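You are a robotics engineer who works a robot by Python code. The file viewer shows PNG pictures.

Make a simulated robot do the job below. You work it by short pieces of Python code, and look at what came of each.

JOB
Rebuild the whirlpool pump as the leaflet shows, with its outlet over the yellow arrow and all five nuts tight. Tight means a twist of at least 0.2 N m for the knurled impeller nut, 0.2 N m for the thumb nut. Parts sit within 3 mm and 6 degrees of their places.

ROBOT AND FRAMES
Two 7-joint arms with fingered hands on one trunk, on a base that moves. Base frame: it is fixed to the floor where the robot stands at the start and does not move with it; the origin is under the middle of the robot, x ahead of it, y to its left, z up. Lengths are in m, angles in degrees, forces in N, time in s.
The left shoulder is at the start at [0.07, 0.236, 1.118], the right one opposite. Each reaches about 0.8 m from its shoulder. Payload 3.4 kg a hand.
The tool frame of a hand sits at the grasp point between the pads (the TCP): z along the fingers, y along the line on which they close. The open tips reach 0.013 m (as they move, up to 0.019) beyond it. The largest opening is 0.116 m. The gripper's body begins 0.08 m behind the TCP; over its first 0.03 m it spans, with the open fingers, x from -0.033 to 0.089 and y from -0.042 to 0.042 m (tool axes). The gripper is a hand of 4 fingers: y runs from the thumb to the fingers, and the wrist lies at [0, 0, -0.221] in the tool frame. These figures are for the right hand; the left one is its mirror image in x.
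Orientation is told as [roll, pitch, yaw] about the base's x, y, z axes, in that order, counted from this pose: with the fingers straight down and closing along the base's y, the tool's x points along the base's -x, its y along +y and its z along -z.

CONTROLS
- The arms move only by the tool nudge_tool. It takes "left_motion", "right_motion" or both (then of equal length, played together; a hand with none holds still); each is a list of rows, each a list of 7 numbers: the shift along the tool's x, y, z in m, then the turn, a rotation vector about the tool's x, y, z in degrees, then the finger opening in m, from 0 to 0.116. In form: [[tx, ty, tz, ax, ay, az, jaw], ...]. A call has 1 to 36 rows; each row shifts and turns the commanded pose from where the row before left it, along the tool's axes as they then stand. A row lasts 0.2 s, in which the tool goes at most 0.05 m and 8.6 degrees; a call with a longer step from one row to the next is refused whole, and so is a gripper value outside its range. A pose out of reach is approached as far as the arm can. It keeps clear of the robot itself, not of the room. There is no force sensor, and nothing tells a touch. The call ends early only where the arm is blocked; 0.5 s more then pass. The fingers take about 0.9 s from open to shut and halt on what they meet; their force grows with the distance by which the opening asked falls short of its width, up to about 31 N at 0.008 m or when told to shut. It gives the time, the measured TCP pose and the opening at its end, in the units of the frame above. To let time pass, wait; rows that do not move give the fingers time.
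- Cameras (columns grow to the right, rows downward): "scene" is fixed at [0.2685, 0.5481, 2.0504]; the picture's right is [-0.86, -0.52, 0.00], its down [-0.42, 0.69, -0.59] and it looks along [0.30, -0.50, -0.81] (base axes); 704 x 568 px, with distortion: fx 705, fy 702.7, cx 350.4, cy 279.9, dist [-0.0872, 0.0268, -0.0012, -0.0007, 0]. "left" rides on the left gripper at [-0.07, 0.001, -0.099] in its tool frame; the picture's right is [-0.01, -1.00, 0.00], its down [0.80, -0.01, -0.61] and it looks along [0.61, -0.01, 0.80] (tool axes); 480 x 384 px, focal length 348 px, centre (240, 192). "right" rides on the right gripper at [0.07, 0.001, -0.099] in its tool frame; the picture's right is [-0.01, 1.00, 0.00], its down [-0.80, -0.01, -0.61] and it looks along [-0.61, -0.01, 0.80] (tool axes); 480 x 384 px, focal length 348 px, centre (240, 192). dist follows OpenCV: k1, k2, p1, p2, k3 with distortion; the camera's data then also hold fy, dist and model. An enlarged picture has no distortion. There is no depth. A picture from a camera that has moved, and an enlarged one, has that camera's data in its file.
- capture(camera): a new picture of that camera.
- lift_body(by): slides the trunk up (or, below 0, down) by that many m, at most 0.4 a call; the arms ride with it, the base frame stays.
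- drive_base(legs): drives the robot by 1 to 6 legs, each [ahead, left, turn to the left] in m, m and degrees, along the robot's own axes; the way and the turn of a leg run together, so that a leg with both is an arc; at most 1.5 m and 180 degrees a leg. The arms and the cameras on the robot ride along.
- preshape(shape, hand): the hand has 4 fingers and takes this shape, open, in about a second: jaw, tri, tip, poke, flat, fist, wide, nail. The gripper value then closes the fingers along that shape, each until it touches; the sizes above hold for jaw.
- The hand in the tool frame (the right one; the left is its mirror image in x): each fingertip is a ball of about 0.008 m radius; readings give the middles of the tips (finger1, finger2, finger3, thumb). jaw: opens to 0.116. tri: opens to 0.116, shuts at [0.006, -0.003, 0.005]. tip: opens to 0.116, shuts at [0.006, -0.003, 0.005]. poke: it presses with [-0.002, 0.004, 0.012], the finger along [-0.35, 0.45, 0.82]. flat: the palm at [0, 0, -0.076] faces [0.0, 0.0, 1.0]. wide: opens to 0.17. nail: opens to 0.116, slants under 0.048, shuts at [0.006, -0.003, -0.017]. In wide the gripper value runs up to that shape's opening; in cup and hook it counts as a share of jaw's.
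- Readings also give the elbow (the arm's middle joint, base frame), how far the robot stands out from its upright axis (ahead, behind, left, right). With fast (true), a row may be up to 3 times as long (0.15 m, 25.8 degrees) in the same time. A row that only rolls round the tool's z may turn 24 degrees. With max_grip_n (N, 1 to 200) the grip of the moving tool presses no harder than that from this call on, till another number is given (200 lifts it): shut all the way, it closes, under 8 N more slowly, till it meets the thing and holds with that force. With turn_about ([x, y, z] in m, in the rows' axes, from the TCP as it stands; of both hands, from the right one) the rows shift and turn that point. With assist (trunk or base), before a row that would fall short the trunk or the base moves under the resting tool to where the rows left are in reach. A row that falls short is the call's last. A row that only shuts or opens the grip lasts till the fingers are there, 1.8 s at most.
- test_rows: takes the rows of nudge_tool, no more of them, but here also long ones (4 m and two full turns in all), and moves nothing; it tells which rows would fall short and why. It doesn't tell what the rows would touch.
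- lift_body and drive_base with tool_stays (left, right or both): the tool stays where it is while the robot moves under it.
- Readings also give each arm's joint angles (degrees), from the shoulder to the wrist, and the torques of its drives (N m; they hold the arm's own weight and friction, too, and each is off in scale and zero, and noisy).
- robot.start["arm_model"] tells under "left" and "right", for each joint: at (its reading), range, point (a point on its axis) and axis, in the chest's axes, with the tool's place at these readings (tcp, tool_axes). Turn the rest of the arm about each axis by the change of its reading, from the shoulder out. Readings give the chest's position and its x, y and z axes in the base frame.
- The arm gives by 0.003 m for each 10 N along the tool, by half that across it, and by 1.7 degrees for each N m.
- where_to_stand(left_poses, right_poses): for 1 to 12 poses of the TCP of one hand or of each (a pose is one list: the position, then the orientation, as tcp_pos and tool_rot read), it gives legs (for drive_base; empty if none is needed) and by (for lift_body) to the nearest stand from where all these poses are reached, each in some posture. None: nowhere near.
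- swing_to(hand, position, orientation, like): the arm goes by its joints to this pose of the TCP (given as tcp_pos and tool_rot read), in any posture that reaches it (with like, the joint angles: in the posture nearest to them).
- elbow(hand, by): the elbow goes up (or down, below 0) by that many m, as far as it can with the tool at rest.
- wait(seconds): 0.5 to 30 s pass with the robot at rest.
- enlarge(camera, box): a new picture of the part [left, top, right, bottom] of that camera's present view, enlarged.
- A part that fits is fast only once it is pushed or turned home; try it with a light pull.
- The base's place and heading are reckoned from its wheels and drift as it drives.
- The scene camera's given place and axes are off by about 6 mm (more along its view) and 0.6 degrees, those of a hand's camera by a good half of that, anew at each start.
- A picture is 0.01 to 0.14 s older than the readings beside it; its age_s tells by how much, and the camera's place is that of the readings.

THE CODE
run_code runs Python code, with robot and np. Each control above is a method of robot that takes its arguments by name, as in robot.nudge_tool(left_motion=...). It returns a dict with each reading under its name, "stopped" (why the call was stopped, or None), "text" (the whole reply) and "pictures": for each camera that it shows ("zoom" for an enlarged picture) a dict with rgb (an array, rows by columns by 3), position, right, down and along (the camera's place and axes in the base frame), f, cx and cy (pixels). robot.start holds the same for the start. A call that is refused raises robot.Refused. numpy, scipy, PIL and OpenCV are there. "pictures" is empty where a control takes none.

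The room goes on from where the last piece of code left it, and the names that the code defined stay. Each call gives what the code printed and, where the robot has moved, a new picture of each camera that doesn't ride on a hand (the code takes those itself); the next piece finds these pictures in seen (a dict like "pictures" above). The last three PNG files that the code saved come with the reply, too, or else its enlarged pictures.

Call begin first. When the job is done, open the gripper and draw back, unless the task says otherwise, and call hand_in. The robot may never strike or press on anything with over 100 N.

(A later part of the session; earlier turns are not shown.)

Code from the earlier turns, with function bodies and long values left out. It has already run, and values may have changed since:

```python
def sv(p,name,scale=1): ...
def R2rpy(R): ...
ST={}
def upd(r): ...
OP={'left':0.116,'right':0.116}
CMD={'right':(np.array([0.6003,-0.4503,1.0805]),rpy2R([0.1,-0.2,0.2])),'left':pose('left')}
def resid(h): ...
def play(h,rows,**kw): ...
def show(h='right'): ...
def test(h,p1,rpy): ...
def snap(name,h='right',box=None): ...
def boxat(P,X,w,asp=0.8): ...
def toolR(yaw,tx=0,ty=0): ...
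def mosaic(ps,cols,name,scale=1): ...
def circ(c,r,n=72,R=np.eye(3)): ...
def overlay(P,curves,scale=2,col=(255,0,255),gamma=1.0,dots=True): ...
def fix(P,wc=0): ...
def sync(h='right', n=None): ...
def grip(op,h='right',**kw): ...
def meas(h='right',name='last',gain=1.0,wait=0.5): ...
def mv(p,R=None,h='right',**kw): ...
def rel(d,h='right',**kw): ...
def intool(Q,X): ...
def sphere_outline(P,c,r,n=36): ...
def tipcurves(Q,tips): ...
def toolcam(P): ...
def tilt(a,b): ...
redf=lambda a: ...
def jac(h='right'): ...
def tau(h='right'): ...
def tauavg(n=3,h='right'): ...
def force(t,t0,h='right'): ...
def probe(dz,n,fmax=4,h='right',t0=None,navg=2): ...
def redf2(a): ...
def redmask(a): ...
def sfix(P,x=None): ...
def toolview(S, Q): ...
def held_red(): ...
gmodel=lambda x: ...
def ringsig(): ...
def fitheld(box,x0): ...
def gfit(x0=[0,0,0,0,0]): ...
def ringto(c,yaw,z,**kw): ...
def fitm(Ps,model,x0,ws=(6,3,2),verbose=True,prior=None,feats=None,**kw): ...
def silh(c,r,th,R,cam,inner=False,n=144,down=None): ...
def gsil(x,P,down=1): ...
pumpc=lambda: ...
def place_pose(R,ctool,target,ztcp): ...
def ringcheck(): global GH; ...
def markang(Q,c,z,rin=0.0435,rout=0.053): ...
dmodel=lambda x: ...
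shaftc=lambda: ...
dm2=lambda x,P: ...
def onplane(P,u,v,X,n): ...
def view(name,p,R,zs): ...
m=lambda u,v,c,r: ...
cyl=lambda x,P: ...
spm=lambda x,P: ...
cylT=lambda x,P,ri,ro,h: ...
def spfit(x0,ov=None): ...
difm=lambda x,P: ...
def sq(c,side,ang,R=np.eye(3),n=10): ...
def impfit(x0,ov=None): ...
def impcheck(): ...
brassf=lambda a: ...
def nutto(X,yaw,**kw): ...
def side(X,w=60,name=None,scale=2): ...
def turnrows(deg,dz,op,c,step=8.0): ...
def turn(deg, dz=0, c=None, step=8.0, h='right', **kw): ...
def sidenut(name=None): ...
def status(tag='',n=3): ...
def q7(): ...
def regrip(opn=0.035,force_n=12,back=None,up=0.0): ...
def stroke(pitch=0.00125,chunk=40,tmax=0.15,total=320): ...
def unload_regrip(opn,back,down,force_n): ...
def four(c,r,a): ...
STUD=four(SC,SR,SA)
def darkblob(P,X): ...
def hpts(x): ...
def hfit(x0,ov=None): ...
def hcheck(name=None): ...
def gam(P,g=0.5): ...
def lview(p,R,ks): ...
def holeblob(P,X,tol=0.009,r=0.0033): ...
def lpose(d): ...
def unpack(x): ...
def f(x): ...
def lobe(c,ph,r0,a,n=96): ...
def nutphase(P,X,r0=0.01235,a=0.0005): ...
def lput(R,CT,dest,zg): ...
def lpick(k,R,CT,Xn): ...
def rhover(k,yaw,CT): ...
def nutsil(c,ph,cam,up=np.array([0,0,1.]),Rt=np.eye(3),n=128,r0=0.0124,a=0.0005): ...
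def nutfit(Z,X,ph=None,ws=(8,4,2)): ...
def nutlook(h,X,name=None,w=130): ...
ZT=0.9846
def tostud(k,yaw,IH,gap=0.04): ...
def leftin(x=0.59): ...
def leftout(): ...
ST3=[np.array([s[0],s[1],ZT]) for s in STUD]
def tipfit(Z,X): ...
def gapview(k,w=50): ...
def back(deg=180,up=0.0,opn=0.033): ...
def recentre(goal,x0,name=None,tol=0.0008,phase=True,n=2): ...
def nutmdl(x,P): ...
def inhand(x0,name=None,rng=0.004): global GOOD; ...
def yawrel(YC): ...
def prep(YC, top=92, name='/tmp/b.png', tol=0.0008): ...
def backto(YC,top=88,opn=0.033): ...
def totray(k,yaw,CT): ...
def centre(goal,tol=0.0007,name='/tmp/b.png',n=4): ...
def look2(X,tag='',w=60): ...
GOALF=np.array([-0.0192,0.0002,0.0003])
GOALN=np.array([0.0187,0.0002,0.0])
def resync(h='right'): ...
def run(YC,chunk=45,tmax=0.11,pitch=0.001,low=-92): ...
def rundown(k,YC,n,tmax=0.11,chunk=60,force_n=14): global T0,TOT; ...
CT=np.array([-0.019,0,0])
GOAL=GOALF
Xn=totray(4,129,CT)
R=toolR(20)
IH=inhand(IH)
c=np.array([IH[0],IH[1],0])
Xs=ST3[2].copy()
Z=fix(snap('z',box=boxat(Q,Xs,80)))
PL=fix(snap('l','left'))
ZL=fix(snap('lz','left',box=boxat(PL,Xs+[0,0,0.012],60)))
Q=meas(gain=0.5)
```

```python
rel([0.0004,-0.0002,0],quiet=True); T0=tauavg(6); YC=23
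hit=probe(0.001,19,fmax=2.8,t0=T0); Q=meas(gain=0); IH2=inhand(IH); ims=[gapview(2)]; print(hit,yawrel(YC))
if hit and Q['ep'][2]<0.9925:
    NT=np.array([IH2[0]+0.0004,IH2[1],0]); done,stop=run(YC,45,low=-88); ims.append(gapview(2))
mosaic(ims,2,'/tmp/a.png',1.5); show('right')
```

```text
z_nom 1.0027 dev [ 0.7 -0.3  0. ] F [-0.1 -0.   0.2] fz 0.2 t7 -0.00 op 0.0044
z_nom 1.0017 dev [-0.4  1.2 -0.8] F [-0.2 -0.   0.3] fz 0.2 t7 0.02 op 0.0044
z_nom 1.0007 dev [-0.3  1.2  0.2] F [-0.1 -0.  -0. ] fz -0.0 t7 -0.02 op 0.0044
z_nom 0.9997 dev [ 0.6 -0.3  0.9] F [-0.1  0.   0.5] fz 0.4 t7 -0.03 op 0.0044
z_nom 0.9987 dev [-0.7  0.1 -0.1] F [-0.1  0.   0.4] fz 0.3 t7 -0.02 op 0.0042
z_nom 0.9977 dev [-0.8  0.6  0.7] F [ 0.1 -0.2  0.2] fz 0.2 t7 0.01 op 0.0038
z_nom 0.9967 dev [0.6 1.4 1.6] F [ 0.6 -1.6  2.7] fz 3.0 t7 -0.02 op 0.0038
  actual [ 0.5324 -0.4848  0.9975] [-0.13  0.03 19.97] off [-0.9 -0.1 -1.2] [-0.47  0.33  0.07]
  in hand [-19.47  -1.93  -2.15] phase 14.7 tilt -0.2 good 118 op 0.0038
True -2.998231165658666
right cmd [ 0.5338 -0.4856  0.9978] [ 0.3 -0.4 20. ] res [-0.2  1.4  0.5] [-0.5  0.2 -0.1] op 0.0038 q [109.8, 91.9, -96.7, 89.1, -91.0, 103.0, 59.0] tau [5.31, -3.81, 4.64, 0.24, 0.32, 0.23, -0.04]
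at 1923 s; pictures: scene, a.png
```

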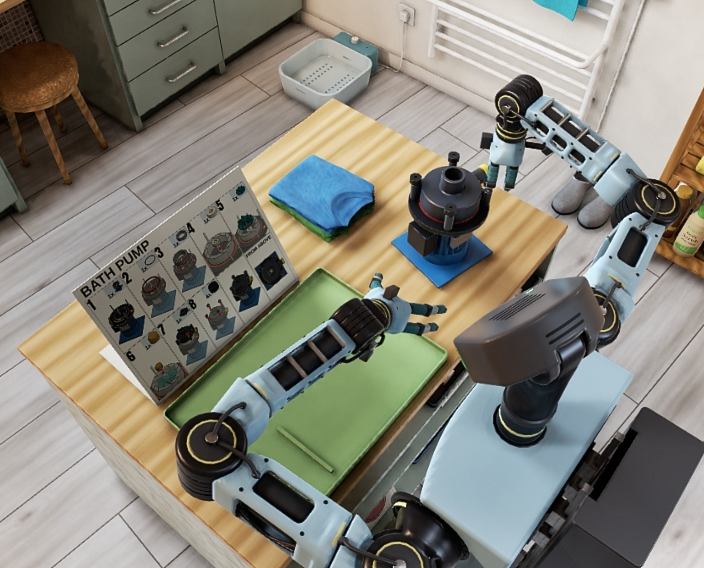

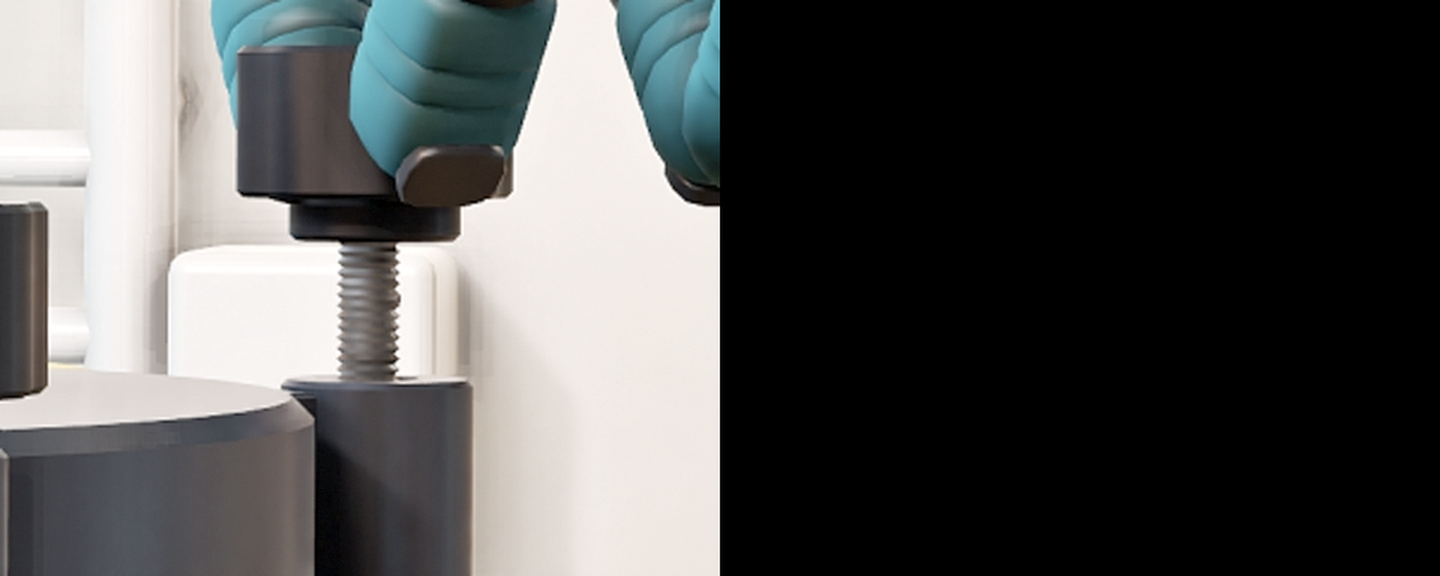

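```python
rel([0,0,0.001],quiet=True); IH=inhand(IH2,'/tmp/b.png'); GAPEST=-0.0015; look2(ST3[2],'0')
rel([0.0008,-0.0009,0],quiet=True); status('shifted'); IH=inhand(IH); look2(ST3[2],'1')
```

```text
in hand [-19.45  -1.93  -2.18] phase 14.7 tilt -0.2 good 118 op 0.0038
shifted yaw 20 q7 59 t7 -0.017 tnut -0.019 F [-0.  -0.1  0.6] res [-0.5  0.8 -1. ] lag -0.0 op 0.0038
  in hand [-19.52  -1.74  -1.78] phase 15.3 tilt -0.0 good 112 op 0.0038
at 1924 s; pictures: scene, b.png, a0.png, a1.png
```

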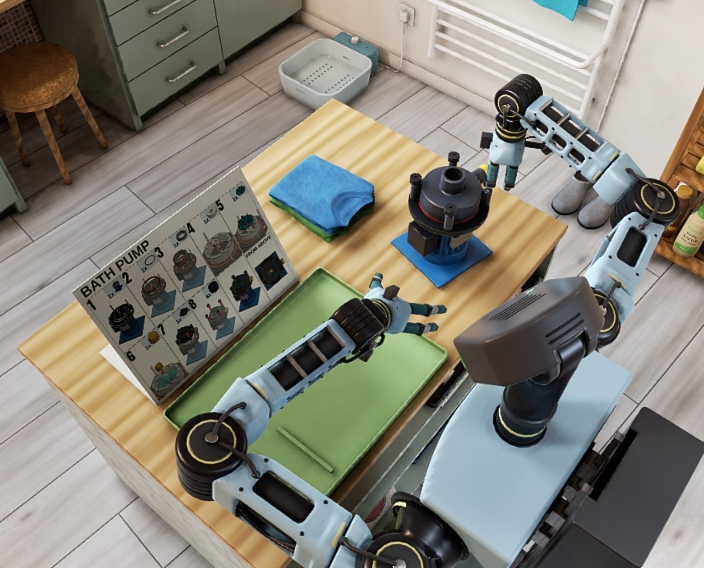

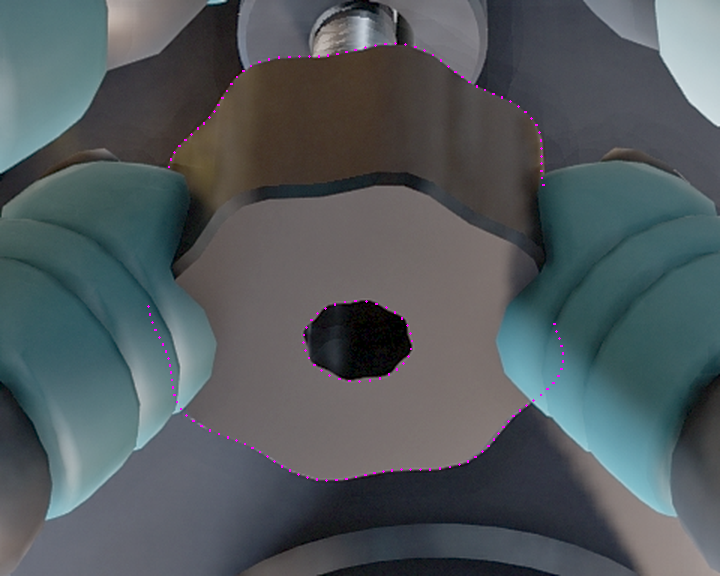

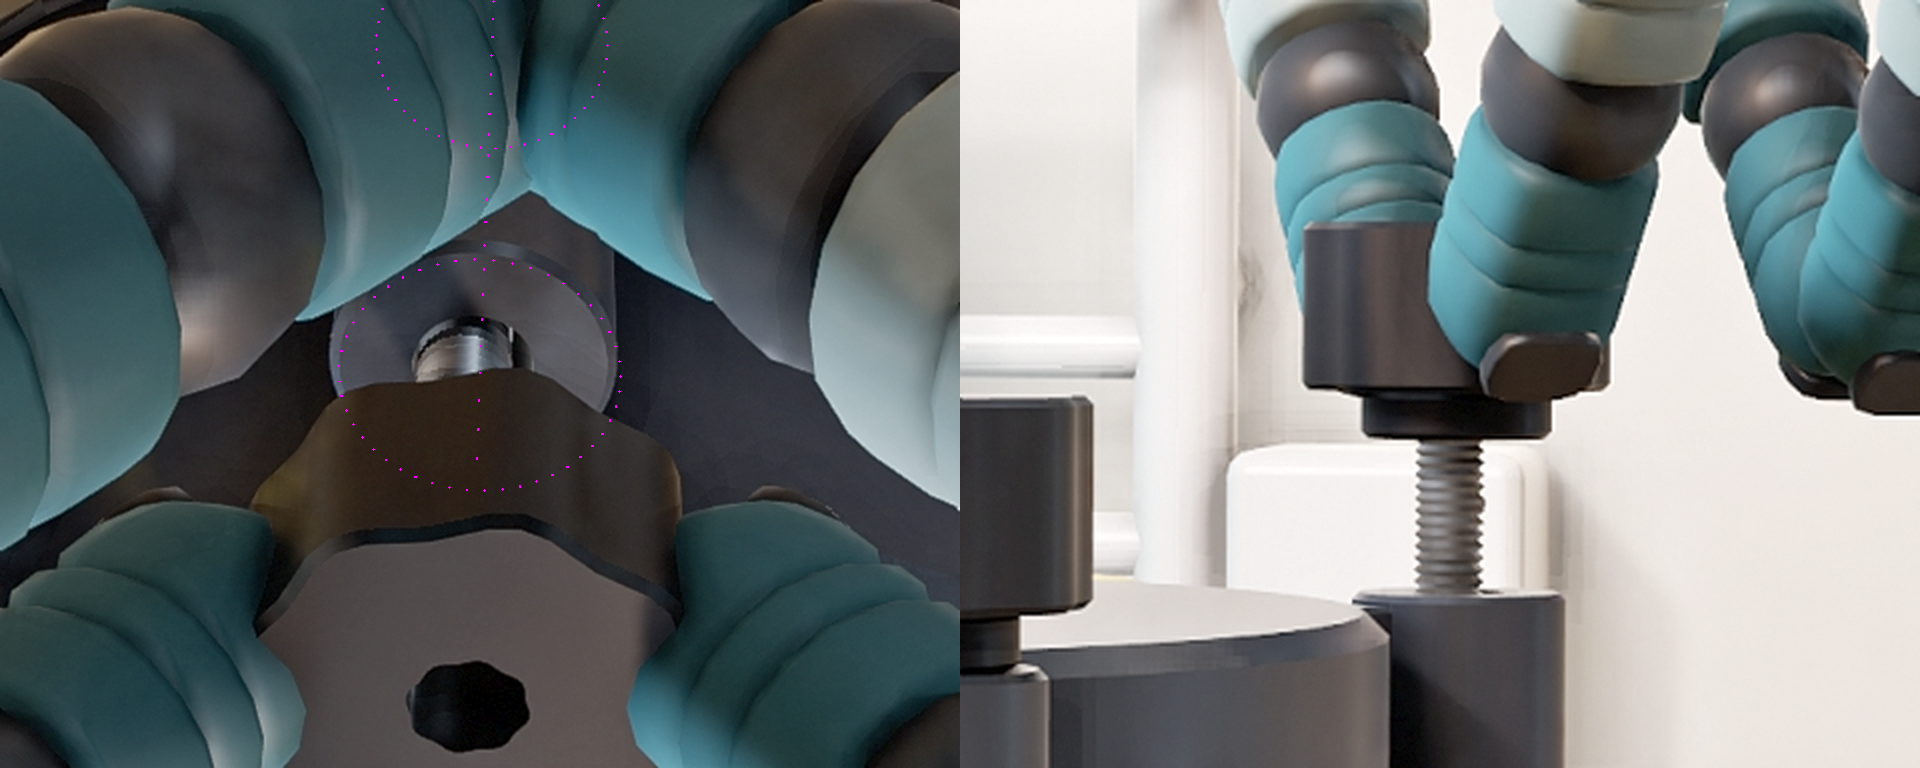

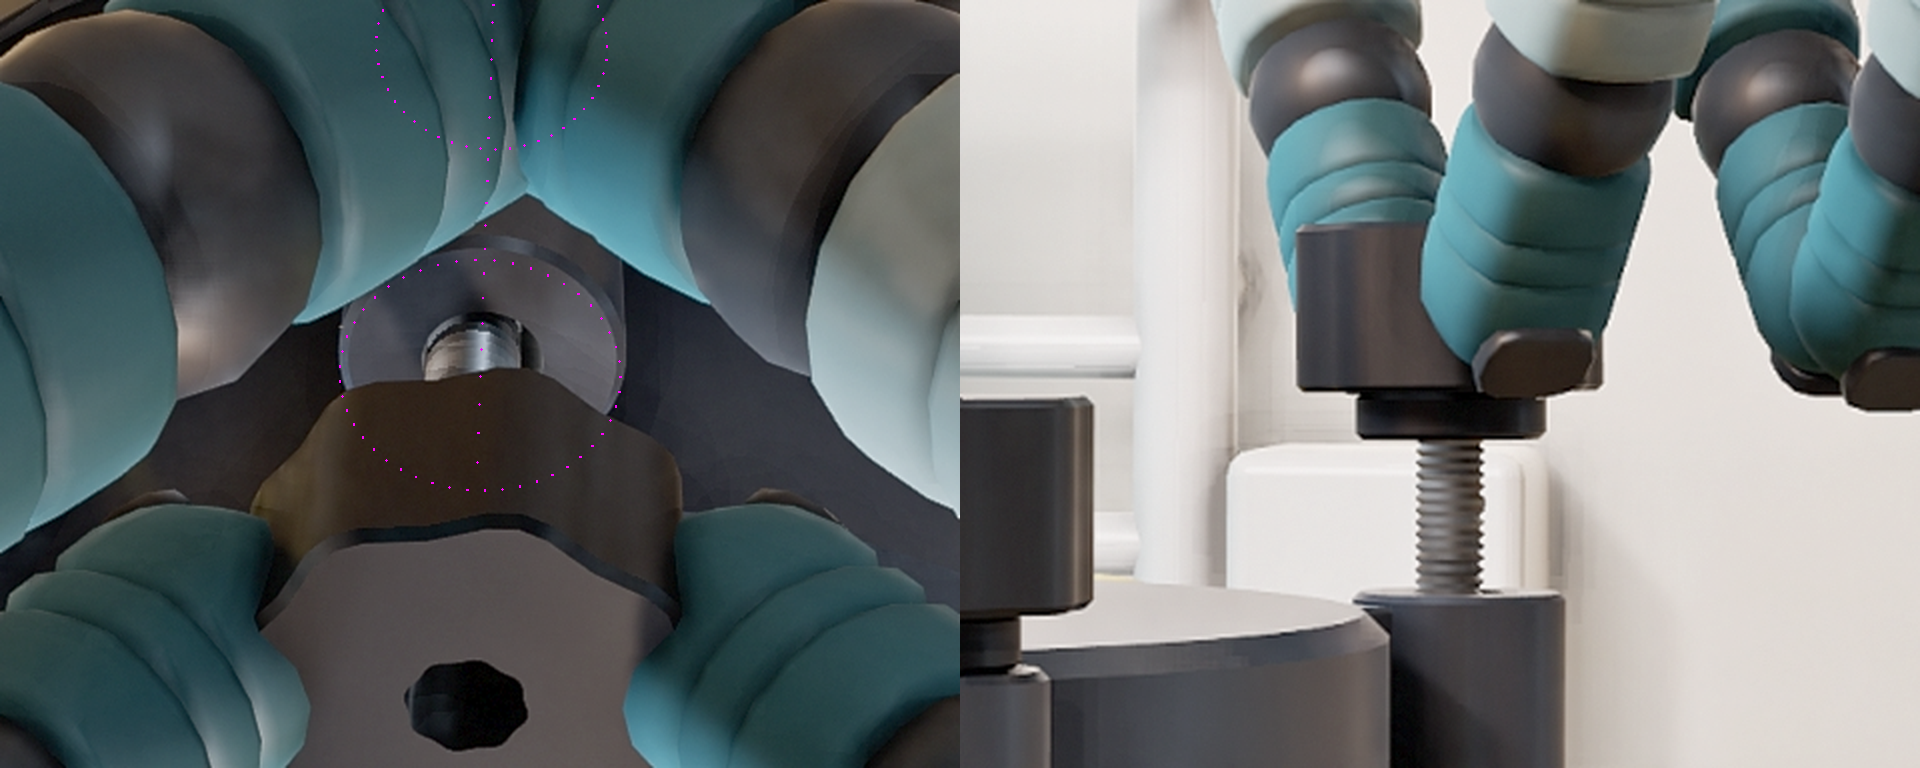

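```python
rel([0.0002,-0.0004,0],quiet=True)
hit=probe(0.001,13,fmax=3.0,t0=T0); Q=meas(gain=0); IH2=inhand(IH); ims=[gapview(2)]; print(hit,yawrel(YC))
mosaic(ims,1,'/tmp/a.png',1.5); show('right')
```

```text
z_nom 0.9967 dev [1.1 1.  0.4] F [-0.1  0.1  0.6] fz 0.5 t7 -0.04 op 0.0038
z_nom 0.9957 dev [-0.4  1.   1.1] F [-0.1 -0.2  0.4] fz 0.3 t7 0.02 op 0.0037
z_nom 0.9947 dev [-0.7 -0.7  0.7] F [ 0.3 -0.2 -0.1] fz 0.1 t7 -0.02 op 0.0037
z_nom 0.9937 dev [-0.1  1.3  0.6] F [ 0.2  0.  -0.6] fz -0.4 t7 0.03 op 0.0037
z_nom 0.9927 dev [-0.7  1.3  0.2] F [ 0.1 -0.7  0.5] fz 0.5 t7 0.02 op 0.0037
z_nom 0.9917 dev [-0.5  1.1  0. ] F [-0.1  0.   0.4] fz 0.4 t7 0.00 op 0.0037
z_nom 0.9907 dev [ 0.7  0.5 -0.4] F [-1.   0.1  0.2] fz -0.4 t7 0.01 op 0.0037
z_nom 0.9897 dev [-0.1  0.   0.1] F [-1.6 -0.7 -0.3] fz -1.3 t7 0.01 op 0.0037
z_nom 0.9887 dev [-0.1  0.   1.1] F [-1.6 -1.  -0.4] fz -1.3 t7 0.00 op 0.0037
z_nom 0.9877 dev [-0.2  0.1  1.7] F [-0.6 -1.8  2. ] fz 1.7 t7 -0.01 op 0.0037
z_nom 0.9867 dev [-0.4  2.2  1.5] F [ 0.1 -2.6  4.7] fz 4.8 t7 -0.03 op 0.004
  actual [ 0.5324 -0.486   0.9878] [-0.12 -0.12 19.96] off [-0.9 -0.1 -1.2] [-0.47  0.33  0.07]
  in hand [-19.31  -2.11  -2.24] phase 14.7 tilt -0.3 good 114 op 0.004
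True -2.998231165658666
right cmd [ 0.5348 -0.4869  0.9878] [ 0.3 -0.4 20. ] res [-1.2  2.2  0.4] [-0.5  0.  -0.1] op 0.004 q [108.6, 92.1, -97.1, 89.3, -91.0, 101.3, 58.9] tau [4.73, -3.69, 4.21, 0.28, 0.46, 0.2, -0.03]
at 1936 s; pictures: scene, a.png
```

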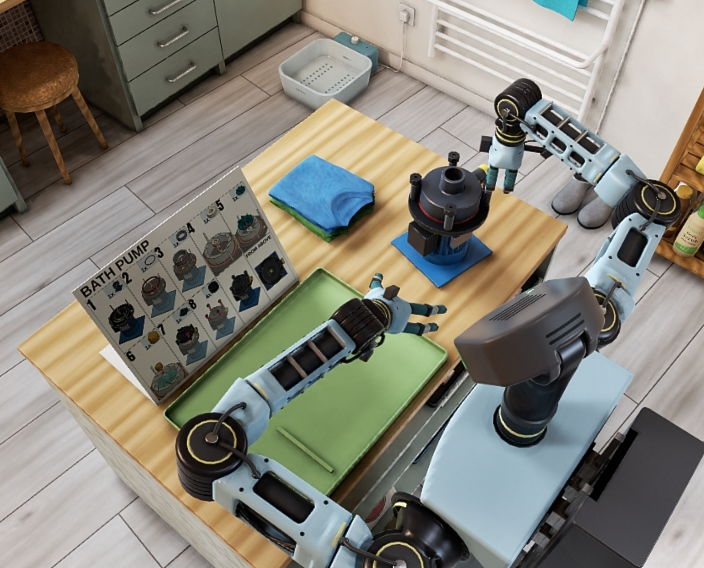

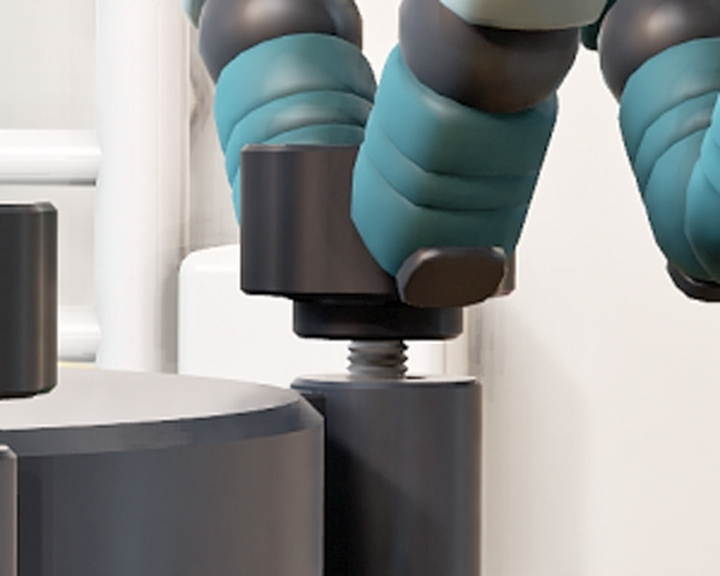

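```python
NT=np.array([-0.0190,-0.0018,0]); done,stop=run(YC,45,low=-88); TOT=done
if not stop:
    GOAL=GOALF; rel([0,0,0.002],quiet=True); OP['right']=0.035; play('right',[[0,0,0,0,0,0,0.035]])
    play('right',[[0,-0.0017,0,0,0,0,0.035]]); NT=np.array([-0.0187,0.0002,0])
    rundown(2,YC,6)
```

```text
43 yaw -22 q7 104 t7 0.040 tnut 0.048 F [-2.2  0.4  4.5] res [-2.7  0.1  0.4] lag 0.1 op 0.004
85 yaw -65 q7 149 t7 0.000 tnut 0.045 F [-2.2 -0.9  2.2] res [-1.5  0.3 -1. ] lag -0.2 op 0.004
  in hand [-20.48   1.4   -1.26] phase 14.3 tilt -0.3 good 128 op 0.0327
  in hand [-19.05   0.04  -0.27] phase 22.5 tilt -0.4 good 126 op 0.0327
49 yaw 30 q7 48 t7 0.045 tnut 0.041 F [ 0.2  0.3 -1.8] res [ 0.2 -0.5 -1.1] lag 0.3 op 0.0041
99 yaw -20 q7 100 t7 0.030 tnut 0.054 F [ 2.  -2.1 -1.1] res [-0.9 -0.5 -1.4] lag 0.2 op 0.0037
148 yaw -69 q7 152 t7 0.015 tnut 0.009 F [ 0.7 -0.9 -1.8] res [-0.2 -0.4 -0.2] lag 0.2 op 0.0037
total 233
  in hand [-18.82   0.58   0.2 ] phase 22.5 tilt -0.5 good 116 op 0.0323
  in hand [-18.81  -0.08   0.16] phase 22.5 tilt -0.3 good 118 op 0.0323
62 yaw 54 q7 23 t7 0.070 tnut 0.036 F [ 0.5  3.7 -3.2] res [-0.9  1.8 -1.5] lag -0.2 op 0.0064
123 yaw -7 q7 87 t7 0.065 tnut 0.048 F [ 2.2  0.7 -2.4] res [-0.4  1.5 -1. ] lag 0.2 op 0.0064
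185 yaw -69 q7 152 t7 0.040 tnut -0.021 F [ 3.1  1.  -2.6] res [-0.9  0.7 -0.9] lag 0.0 op 0.0064
total 418
  in hand [-20.06  -1.38   0.45] phase 22.0 tilt -0.2 good 109 op 0.0328
  in hand [-19.51  -0.35   1.3 ] phase 22.0 tilt -0.2 good 113 op 0.0328
  in hand [-18.91   0.09   0.23] phase 22.0 tilt -0.2 good 111 op 0.0328
62 yaw 54 q7 23 t7 0.045 tnut 0.040 F [ 0.5  1.1 -2.7] res [-2.4 -1.1  0.1] lag -0.0 op 0.0058
123 yaw -7 q7 88 t7 0.060 tnut 0.038 F [ 2.6  0.8 -0.5] res [-1.9 -1.  -0. ] lag 0.1 op 0.0058
185 yaw -69 q7 152 t7 0.075 tnut 0.028 F [ 3.1 -1.1 -0.9] res [-1.2 -1.6  0.1] lag -0.1 op 0.0058
total 603
  in hand [-18.41  -0.22   0.39] phase 21.8 tilt -0.3 good 123 op 0.0335
  in hand [-18.65   0.06   0.3 ] phase 21.8 tilt -0.5 good 124 op 0.0335
62 yaw 54 q7 23 t7 0.075 tnut 0.036 F [-0.2  3.4 -2.8] res [-2.4 -0.1  1. ] lag -0.3 op 0.0044
123 yaw -7 q7 88 t7 0.065 tnut 0.019 F [ 3.1  2.1 -2.3] res [-1.6 -0.8  0.1] lag -0.4 op 0.0041
185 yaw -69 q7 152 t7 0.050 tnut 0.012 F [ 2.2 -0.1 -2.1] res [-2.4 -1.6  0.5] lag -0.1 op 0.0041
total 788
  in hand [-20.65   0.22   0.99] phase 21.2 tilt -0.4 good 122 op 0.0324
  in hand [-18.44  -0.81   0.3 ] phase 21.3 tilt -0.5 good 122 op 0.0324
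  in hand [-19.17  -0.05   0.96] phase 21.3 tilt -0.3 good 123 op 0.0324
62 yaw 54 q7 23 t7 0.035 tnut 0.051 F [ 0.8 -0.3  0.3] res [-2.3 -1.7  1.6] lag -0.2 op 0.0071
123 yaw -7 q7 88 t7 0.030 tnut 0.010 F [3.5 0.6 2. ] res [-3.  -1.1  0.8] lag -0.5 op 0.0071
185 yaw -69 q7 153 t7 0.050 tnut 0.025 F [ 2.1 -1.6  1.1] res [-3.2 -2.6  2.1] lag -0.4 op 0.007
total 973
  in hand [-19.34  -0.39   1.16] phase 21.1 tilt -0.3 good 118 op 0.0342
  in hand [-19.44  -0.04   0.23] phase 21.2 tilt -0.1 good 125 op 0.0342
62 yaw 54 q7 23 t7 0.015 tnut 0.045 F [2.5 0.8 0.5] res [-4.  -0.9  2. ] lag -0.4 op 0.0048
123 yaw -7 q7 88 t7 0.030 tnut 0.014 F [2.4 0.6 0.5] res [-2.9 -2.1  2.3] lag -0.4 op 0.0048
185 yaw -69 q7 152 t7 0.040 tnut -0.001 F [ 2.3  0.1 -0.9] res [-4.6 -1.5  1.6] lag -0.3 op 0.0047
total 1158
[0.2435, -0.3959, 1.1744] [38.7, 93.0, -31.6, 92.7, -87.1, 96.8, 152.4]
at 2063 s; pictures: scene, b.png, a.png
```

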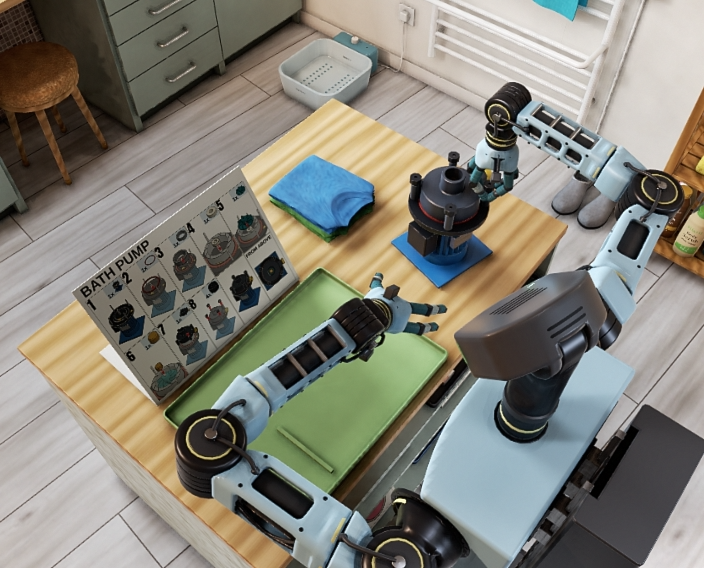

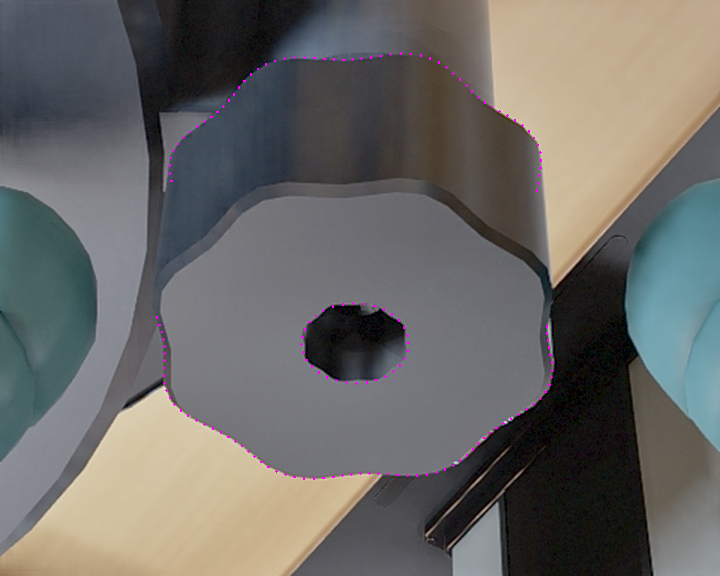

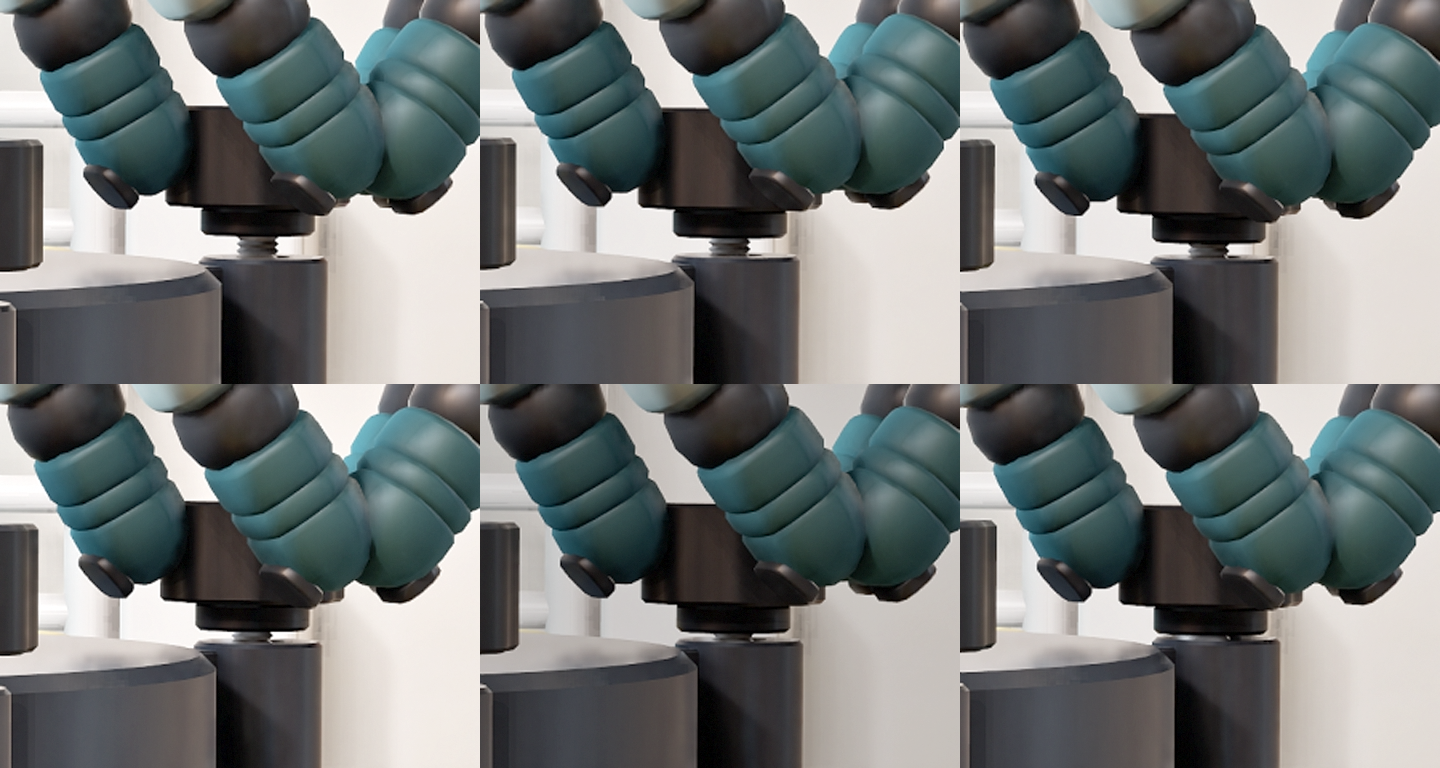

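```python
st=rundown(2,YC,1,chunk=45)
if not st: rundown(2,YC,3,chunk=24,force_n=18)
```

```text
in hand [-19.41  -0.28   1.2 ] phase 20.6 tilt -0.3 good 124 op 0.0335
  in hand [-19.37   0.12   0.45] phase 20.7 tilt -0.2 good 122 op 0.0335
46 yaw 70 q7 7 t7 -0.035 tnut 0.023 F [4.  1.8 0.1] res [-4.1 -2.1  2.6] lag -0.4 op 0.0076
92 yaw 23 q7 56 t7 0.010 tnut 0.038 F [4.6 0.4 1.2] res [-4.  -1.6  2. ] lag -0.7 op 0.0076
139 yaw -23 q7 104 t7 0.080 tnut 0.017 F [ 5.8  1.2 -0.5] res [-5.  -1.5  2.2] lag -0.5 op 0.0076
185 yaw -69 q7 153 t7 0.075 tnut 0.012 F [3.6 0.1 0.1] res [-5.  -2.5  1.9] lag -0.3 op 0.0076
total 1343
[0.2418, -0.3948, 1.186] [31.7, 94.7, -26.9, 93.5, -85.9, 94.3, 152.6]
  in hand [-19.25  -1.47   1.15] phase 20.1 tilt -0.2 good 125 op 0.033
  in hand [-17.97  -0.53   0.22] phase 22.1 tilt -0.4 good 124 op 0.033
  in hand [-18.94  -0.03  -0.72] phase 22.6 tilt -0.5 good 123 op 0.033
  in hand [-19.36   0.27  -0.49] phase 22.6 tilt -0.5 good 127 op 0.033
27 yaw 92 q7 -15 t7 0.020 tnut 0.026 F [ 0.3  1.4 -2.6] res [-5.9 -2.   1.8] lag -0.6 op 0.007
54 yaw 65 q7 12 t7 0.035 tnut 0.038 F [ 0.4  0.6 -2.9] res [-5.2 -1.8  2. ] lag -0.6 op 0.007
80 yaw 38 q7 40 t7 0.065 tnut 0.065 F [ 1.   0.8 -2.5] res [-5.8 -0.8  1.3] lag -0.4 op 0.007
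107 yaw 11 q7 68 t7 0.105 tnut 0.120 F [ 3.4 -0.1 -2.6] res [-6.4 -2.1  1.4] lag -0.6 op 0.0069
total 1450
[0.2408, -0.3986, 1.1881] [34.4, 96.1, -30.8, 90.3, -85.1, 93.6, 68.3]
at 2111 s; pictures: scene, b.png, a.png
```

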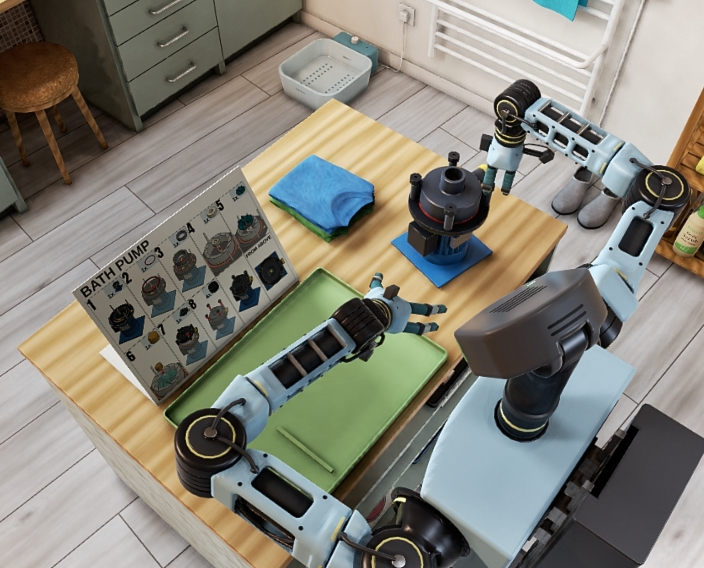

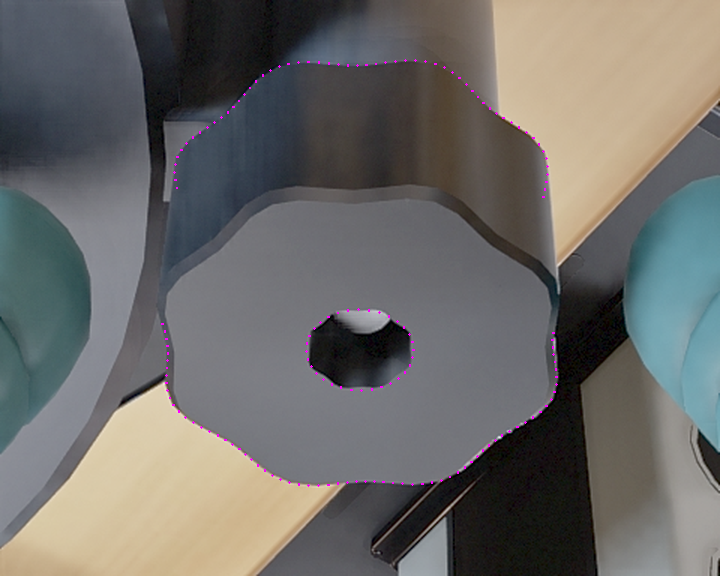

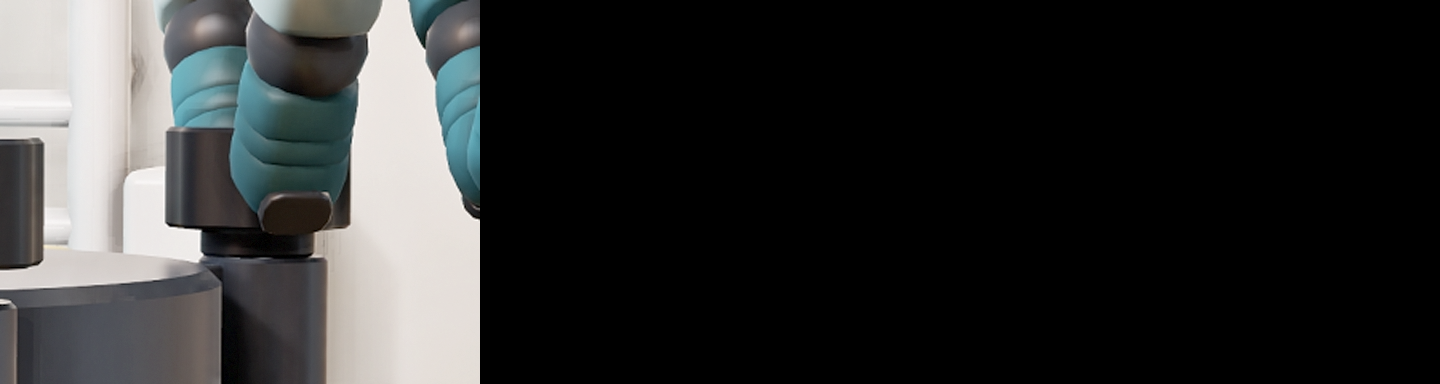

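```python
def twist(n=4):
    t=tauavg(n); F,fz=force(t,T0); Ft=CMD['right'][1].T@F; return t[6]-T0[6], t[6]-T0[6]+NT[0]*Ft[1]-NT[1]*Ft[0], F
def tighten(YC,target=0.35,top=70,name='/tmp/b.png'):
    global T0
    OP['right']=0.034; play('right',[[0,0,0,0,0,0,0.034]])
    x=prep(YC,top=top,name=name,tol=0.0006)
    if x is None: return None
    y0=yawrel(YC); T0=tauavg(8); OP['right']=0.0; play('right',[[0,0,0,0,0,0,0.0]],max_grip_n=31); upd(robot.wait(seconds=0.5))
    done=0; tn=0; best=0
    while yawrel(YC)>-84:
        a=14 if tn<0.2 else 7
        turn(a,0.001*a/360,step=4); done+=a; t7,tn,F=twist(3 if tn<0.25 else 5); d,l=resid('right')
        print(done,'t7 %.3f tnut %.3f'%(t7,tn),'F',F.round(1),'lag %.1f'%l[2],'op',ST['right_opening'])
        best=max(best,tn)
        if tn>=target or np.abs(F).max()>14 or (best>0.2 and tn<best-0.09): break
    xe=inhand(np.r_[GOAL,0],'/tmp/c.png')
    # unload before letting go
    turn(-4,0); OP['right']=0.034; play('right',[[0,0,0,0,0,0,0.034]]); xo=inhand(np.r_[GOAL,0])
    slip=(np.degrees(x[3]-xo[3])+4+10)%45-10
    print('hand turned',done,'nut turned about %.0f'%(done-slip),'best %.3f'%best); return best
tighten(YC)
sv({'rgb':gapview(2,70)},'/tmp/a.png',1.5)
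```

```text
in hand [-20.72  -0.45   0.53] phase 14.5 tilt -0.5 good 109 op 0.0344
  in hand [-19.44   1.36   1.04] phase 22.6 tilt -0.9 good 119 op 0.0342
  in hand [-19.65   1.18   0.37] phase 22.8 tilt -0.8 good 119 op 0.0342
  in hand [-19.46  -0.52   0.39] phase 22.8 tilt -1.0 good 117 op 0.0342
14 t7 0.115 tnut 0.128 F [ 0.6 -0.5  0.1] lag -0.4 op 0.0077
28 t7 0.145 tnut 0.159 F [-0.8 -1.6  0.5] lag -0.6 op 0.0077
42 t7 0.168 tnut 0.176 F [-0.7 -0.8  0. ] lag -0.1 op 0.0077
56 t7 0.201 tnut 0.207 F [-0.2 -0.3  0.5] lag -0.4 op 0.0077
63 t7 0.191 tnut 0.190 F [2.4 0.2 0.3] lag -0.2 op 0.0077
77 t7 0.271 tnut 0.277 F [-0.  -0.3  0.5] lag 0.1 op 0.0077
84 t7 0.271 tnut 0.282 F [ 0.  -0.6  0.3] lag -0.1 op 0.0077
91 t7 0.281 tnut 0.286 F [ 0.1 -0.3 -1.9] lag 0.1 op 0.0077
98 t7 0.349 tnut 0.309 F [ 1.   1.9 -2.1] lag 0.3 op 0.0077
105 t7 0.349 tnut 0.322 F [-0.  2. -2.] lag 0.3 op 0.0077
112 t7 0.403 tnut 0.361 F [ 1.6  1.6 -0.3] lag 0.2 op 0.0077
  in hand [-19.31   0.32   0.08] phase 7.2 tilt -0.2 good 100 op 0.0077
  in hand [-19.46   1.11   0.39] phase 9.0 tilt -0.5 good 117 op 0.0339
hand turned 112 nut turned about 94 best 0.361
at 2164 s; pictures: scene, b.png, c.png, a.png
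```

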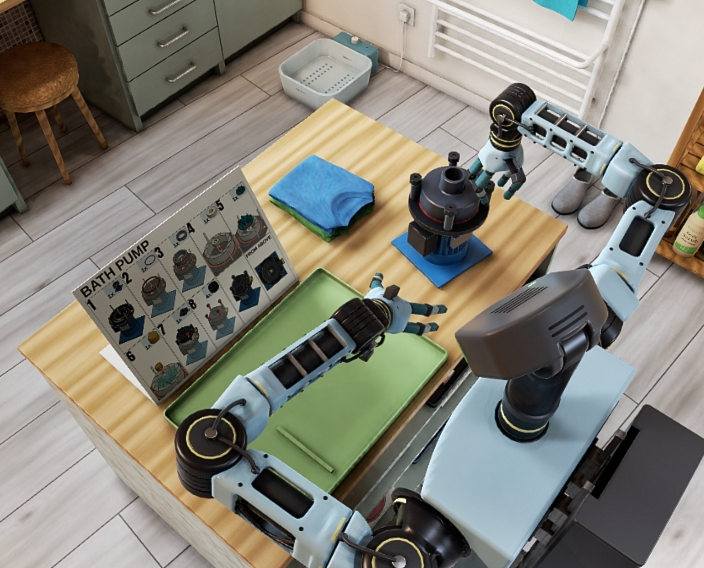

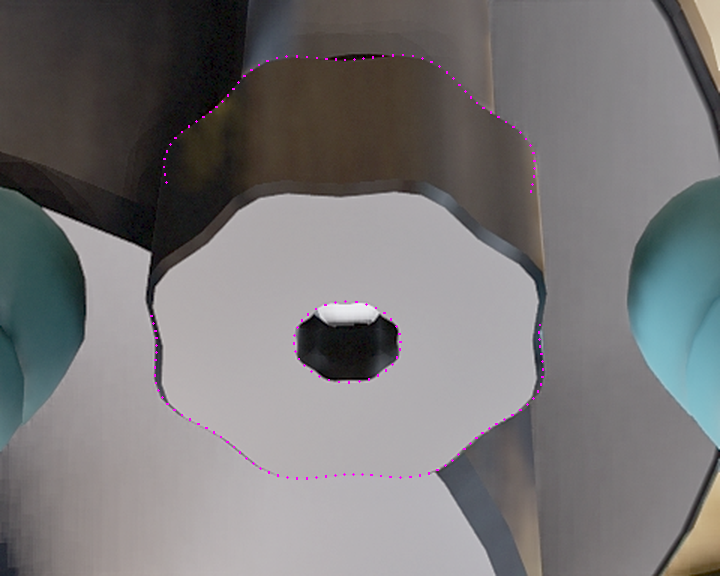

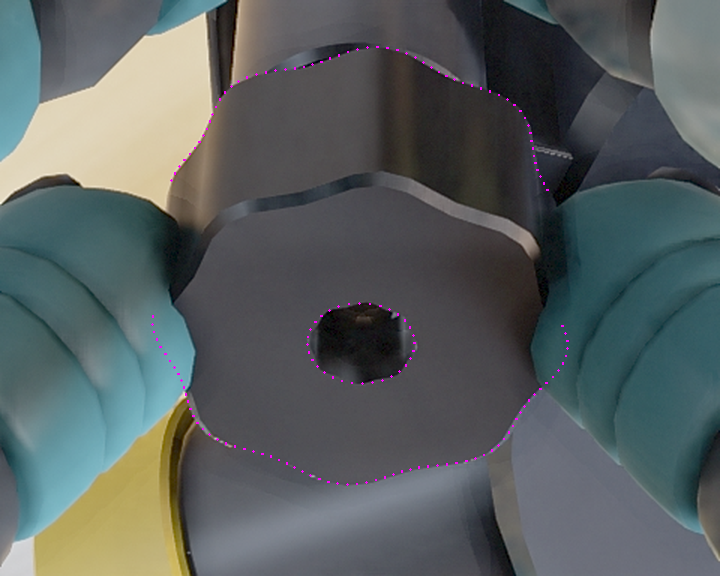

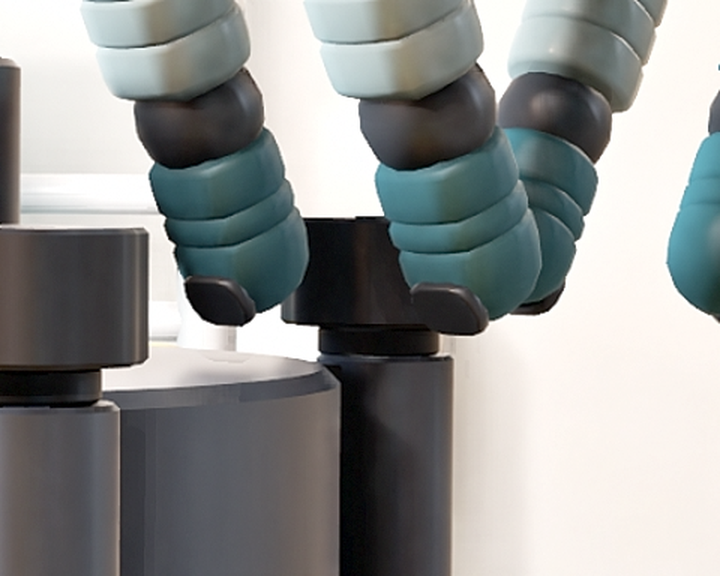

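```python
def visit(k,near,YC_,dy=50):
    global GOAL,NT,YC
    OP['right']=0.036; play('right',[[0,0,0,0,0,0,0.036]])
    rel([0,0,0.02],vs=0.008,quiet=True); rel([0,0,0.035],vs=0.02,quiet=True); meas(); resync()
    YC=YC_; GOAL=GOALN if near else GOALF; NT=np.array([0.0187,0.0003,0]) if near else np.array([-0.0187,0.0002,0])
    R=toolR(YC+dy); c=np.array([NT[0],NT[1],0]); p=place_pose(R,c,STUD[k],1.042)
    t=test('right',p,R)
    if 'every' not in t: print(t); return False
    y0=(R2rpy(CMD['right'][1])[2]-70+180)%360-180+70
    mv((p+CMD['right'][0])/2,toolR((y0+YC+dy)/2),vs=0.03,quiet=True); mv(p,R,vs=0.03,quiet=True); meas(gain=0.8)
    mv(place_pose(R,c,STUD[k],1.004),R,vs=0.012,quiet=True); Q=meas(gain=0.6)
    x=inhand(np.r_[GOAL+[0,0,Q['ep'][2]-0.9858],0],'/tmp/b.png'); d=x[:3]-GOAL
    if GOOD<70 or np.abs(d[:2]).max()>0.003 or abs(d[2]-0.018)>0.005: print('check',d); return False
    play('right',[[float(d[0]*0.4),float(d[1]*0.4),float((d[2]-0.001)/2),0,0,0,OP['right']]]*2); show('right'); print(ST['right_elbow']); return True
ok=visit(0,True,23)
if ok: tighten(YC)
```

```text
actual [ 0.5365 -0.4676  1.0427] [  0.33  -0.12 -44.51] off [-7.6 -2.   4.1] [-0.29 -0.07 -0.8 ]
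  actual [ 0.6993 -0.4028  1.0406] [ 0.2   0.29 72.8 ] off [ 1.4  0.1 -1.1] [-0.17  0.22 -0.16]
  actual [ 0.6991 -0.4034  1.0039] [ 0.03 -0.1  73.22] off [ 2.3 -0.2 -1.2] [-0.11  0.22 -0.03]
  in hand [16.77  1.45 17.17] phase 29.0 tilt -0.1 good 139 op 0.0354
right cmd [ 0.6958 -0.4012  0.989 ] [-0.2 -0.2 73.2] res [ 1.9 -1.6 -0.8] [-0.1  0.2  0. ] op 0.0354 q [79.2, 56.7, -59.8, 66.0, -104.6, 106.5, 14.3] tau [12.13, 1.66, 4.72, 1.17, 0.02, -0.1, 0.04]
[0.4042, -0.3616, 1.1322]
  in hand [17.15  0.89  0.71] phase 29.0 tilt -0.3 good 138 op 0.0339
  in hand [18.87 -0.3   0.41] phase 23.2 tilt -0.2 good 144 op 0.0335
14 t7 0.269 tnut 0.228 F [ 2.2 -0.8 -1.9] lag 0.5 op 0.0143
21 t7 0.286 tnut 0.237 F [ 2.6 -1.1 -1.5] lag 0.8 op 0.0143
28 t7 0.309 tnut 0.260 F [ 3.7 -0.5 -1.8] lag 0.6 op 0.0142
35 t7 0.310 tnut 0.275 F [ 3.1 -0.3 -2.6] lag 0.7 op 0.0142
42 t7 0.366 tnut 0.292 F [ 4.3 -2.5 -0.4] lag 0.8 op 0.0143
49 t7 0.392 tnut 0.314 F [ 4.1 -3.1 -0.1] lag 0.6 op 0.0143
56 t7 0.405 tnut 0.338 F [ 5.2 -2.7  0.3] lag 0.7 op 0.0143
63 t7 0.401 tnut 0.351 F [ 4.4 -2.4  0.1] lag 0.6 op 0.0144
  in hand [17.73 -0.37 -0.93] phase 7.5 tilt -0.4 good 104 op 0.0144
  in hand [16.49 -1.49 -0.86] phase 9.8 tilt -0.3 good 121 op 0.0358
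hand turned 63 nut turned about 46 best 0.351
at 2206 s; pictures: scene, b.png, c.png
```

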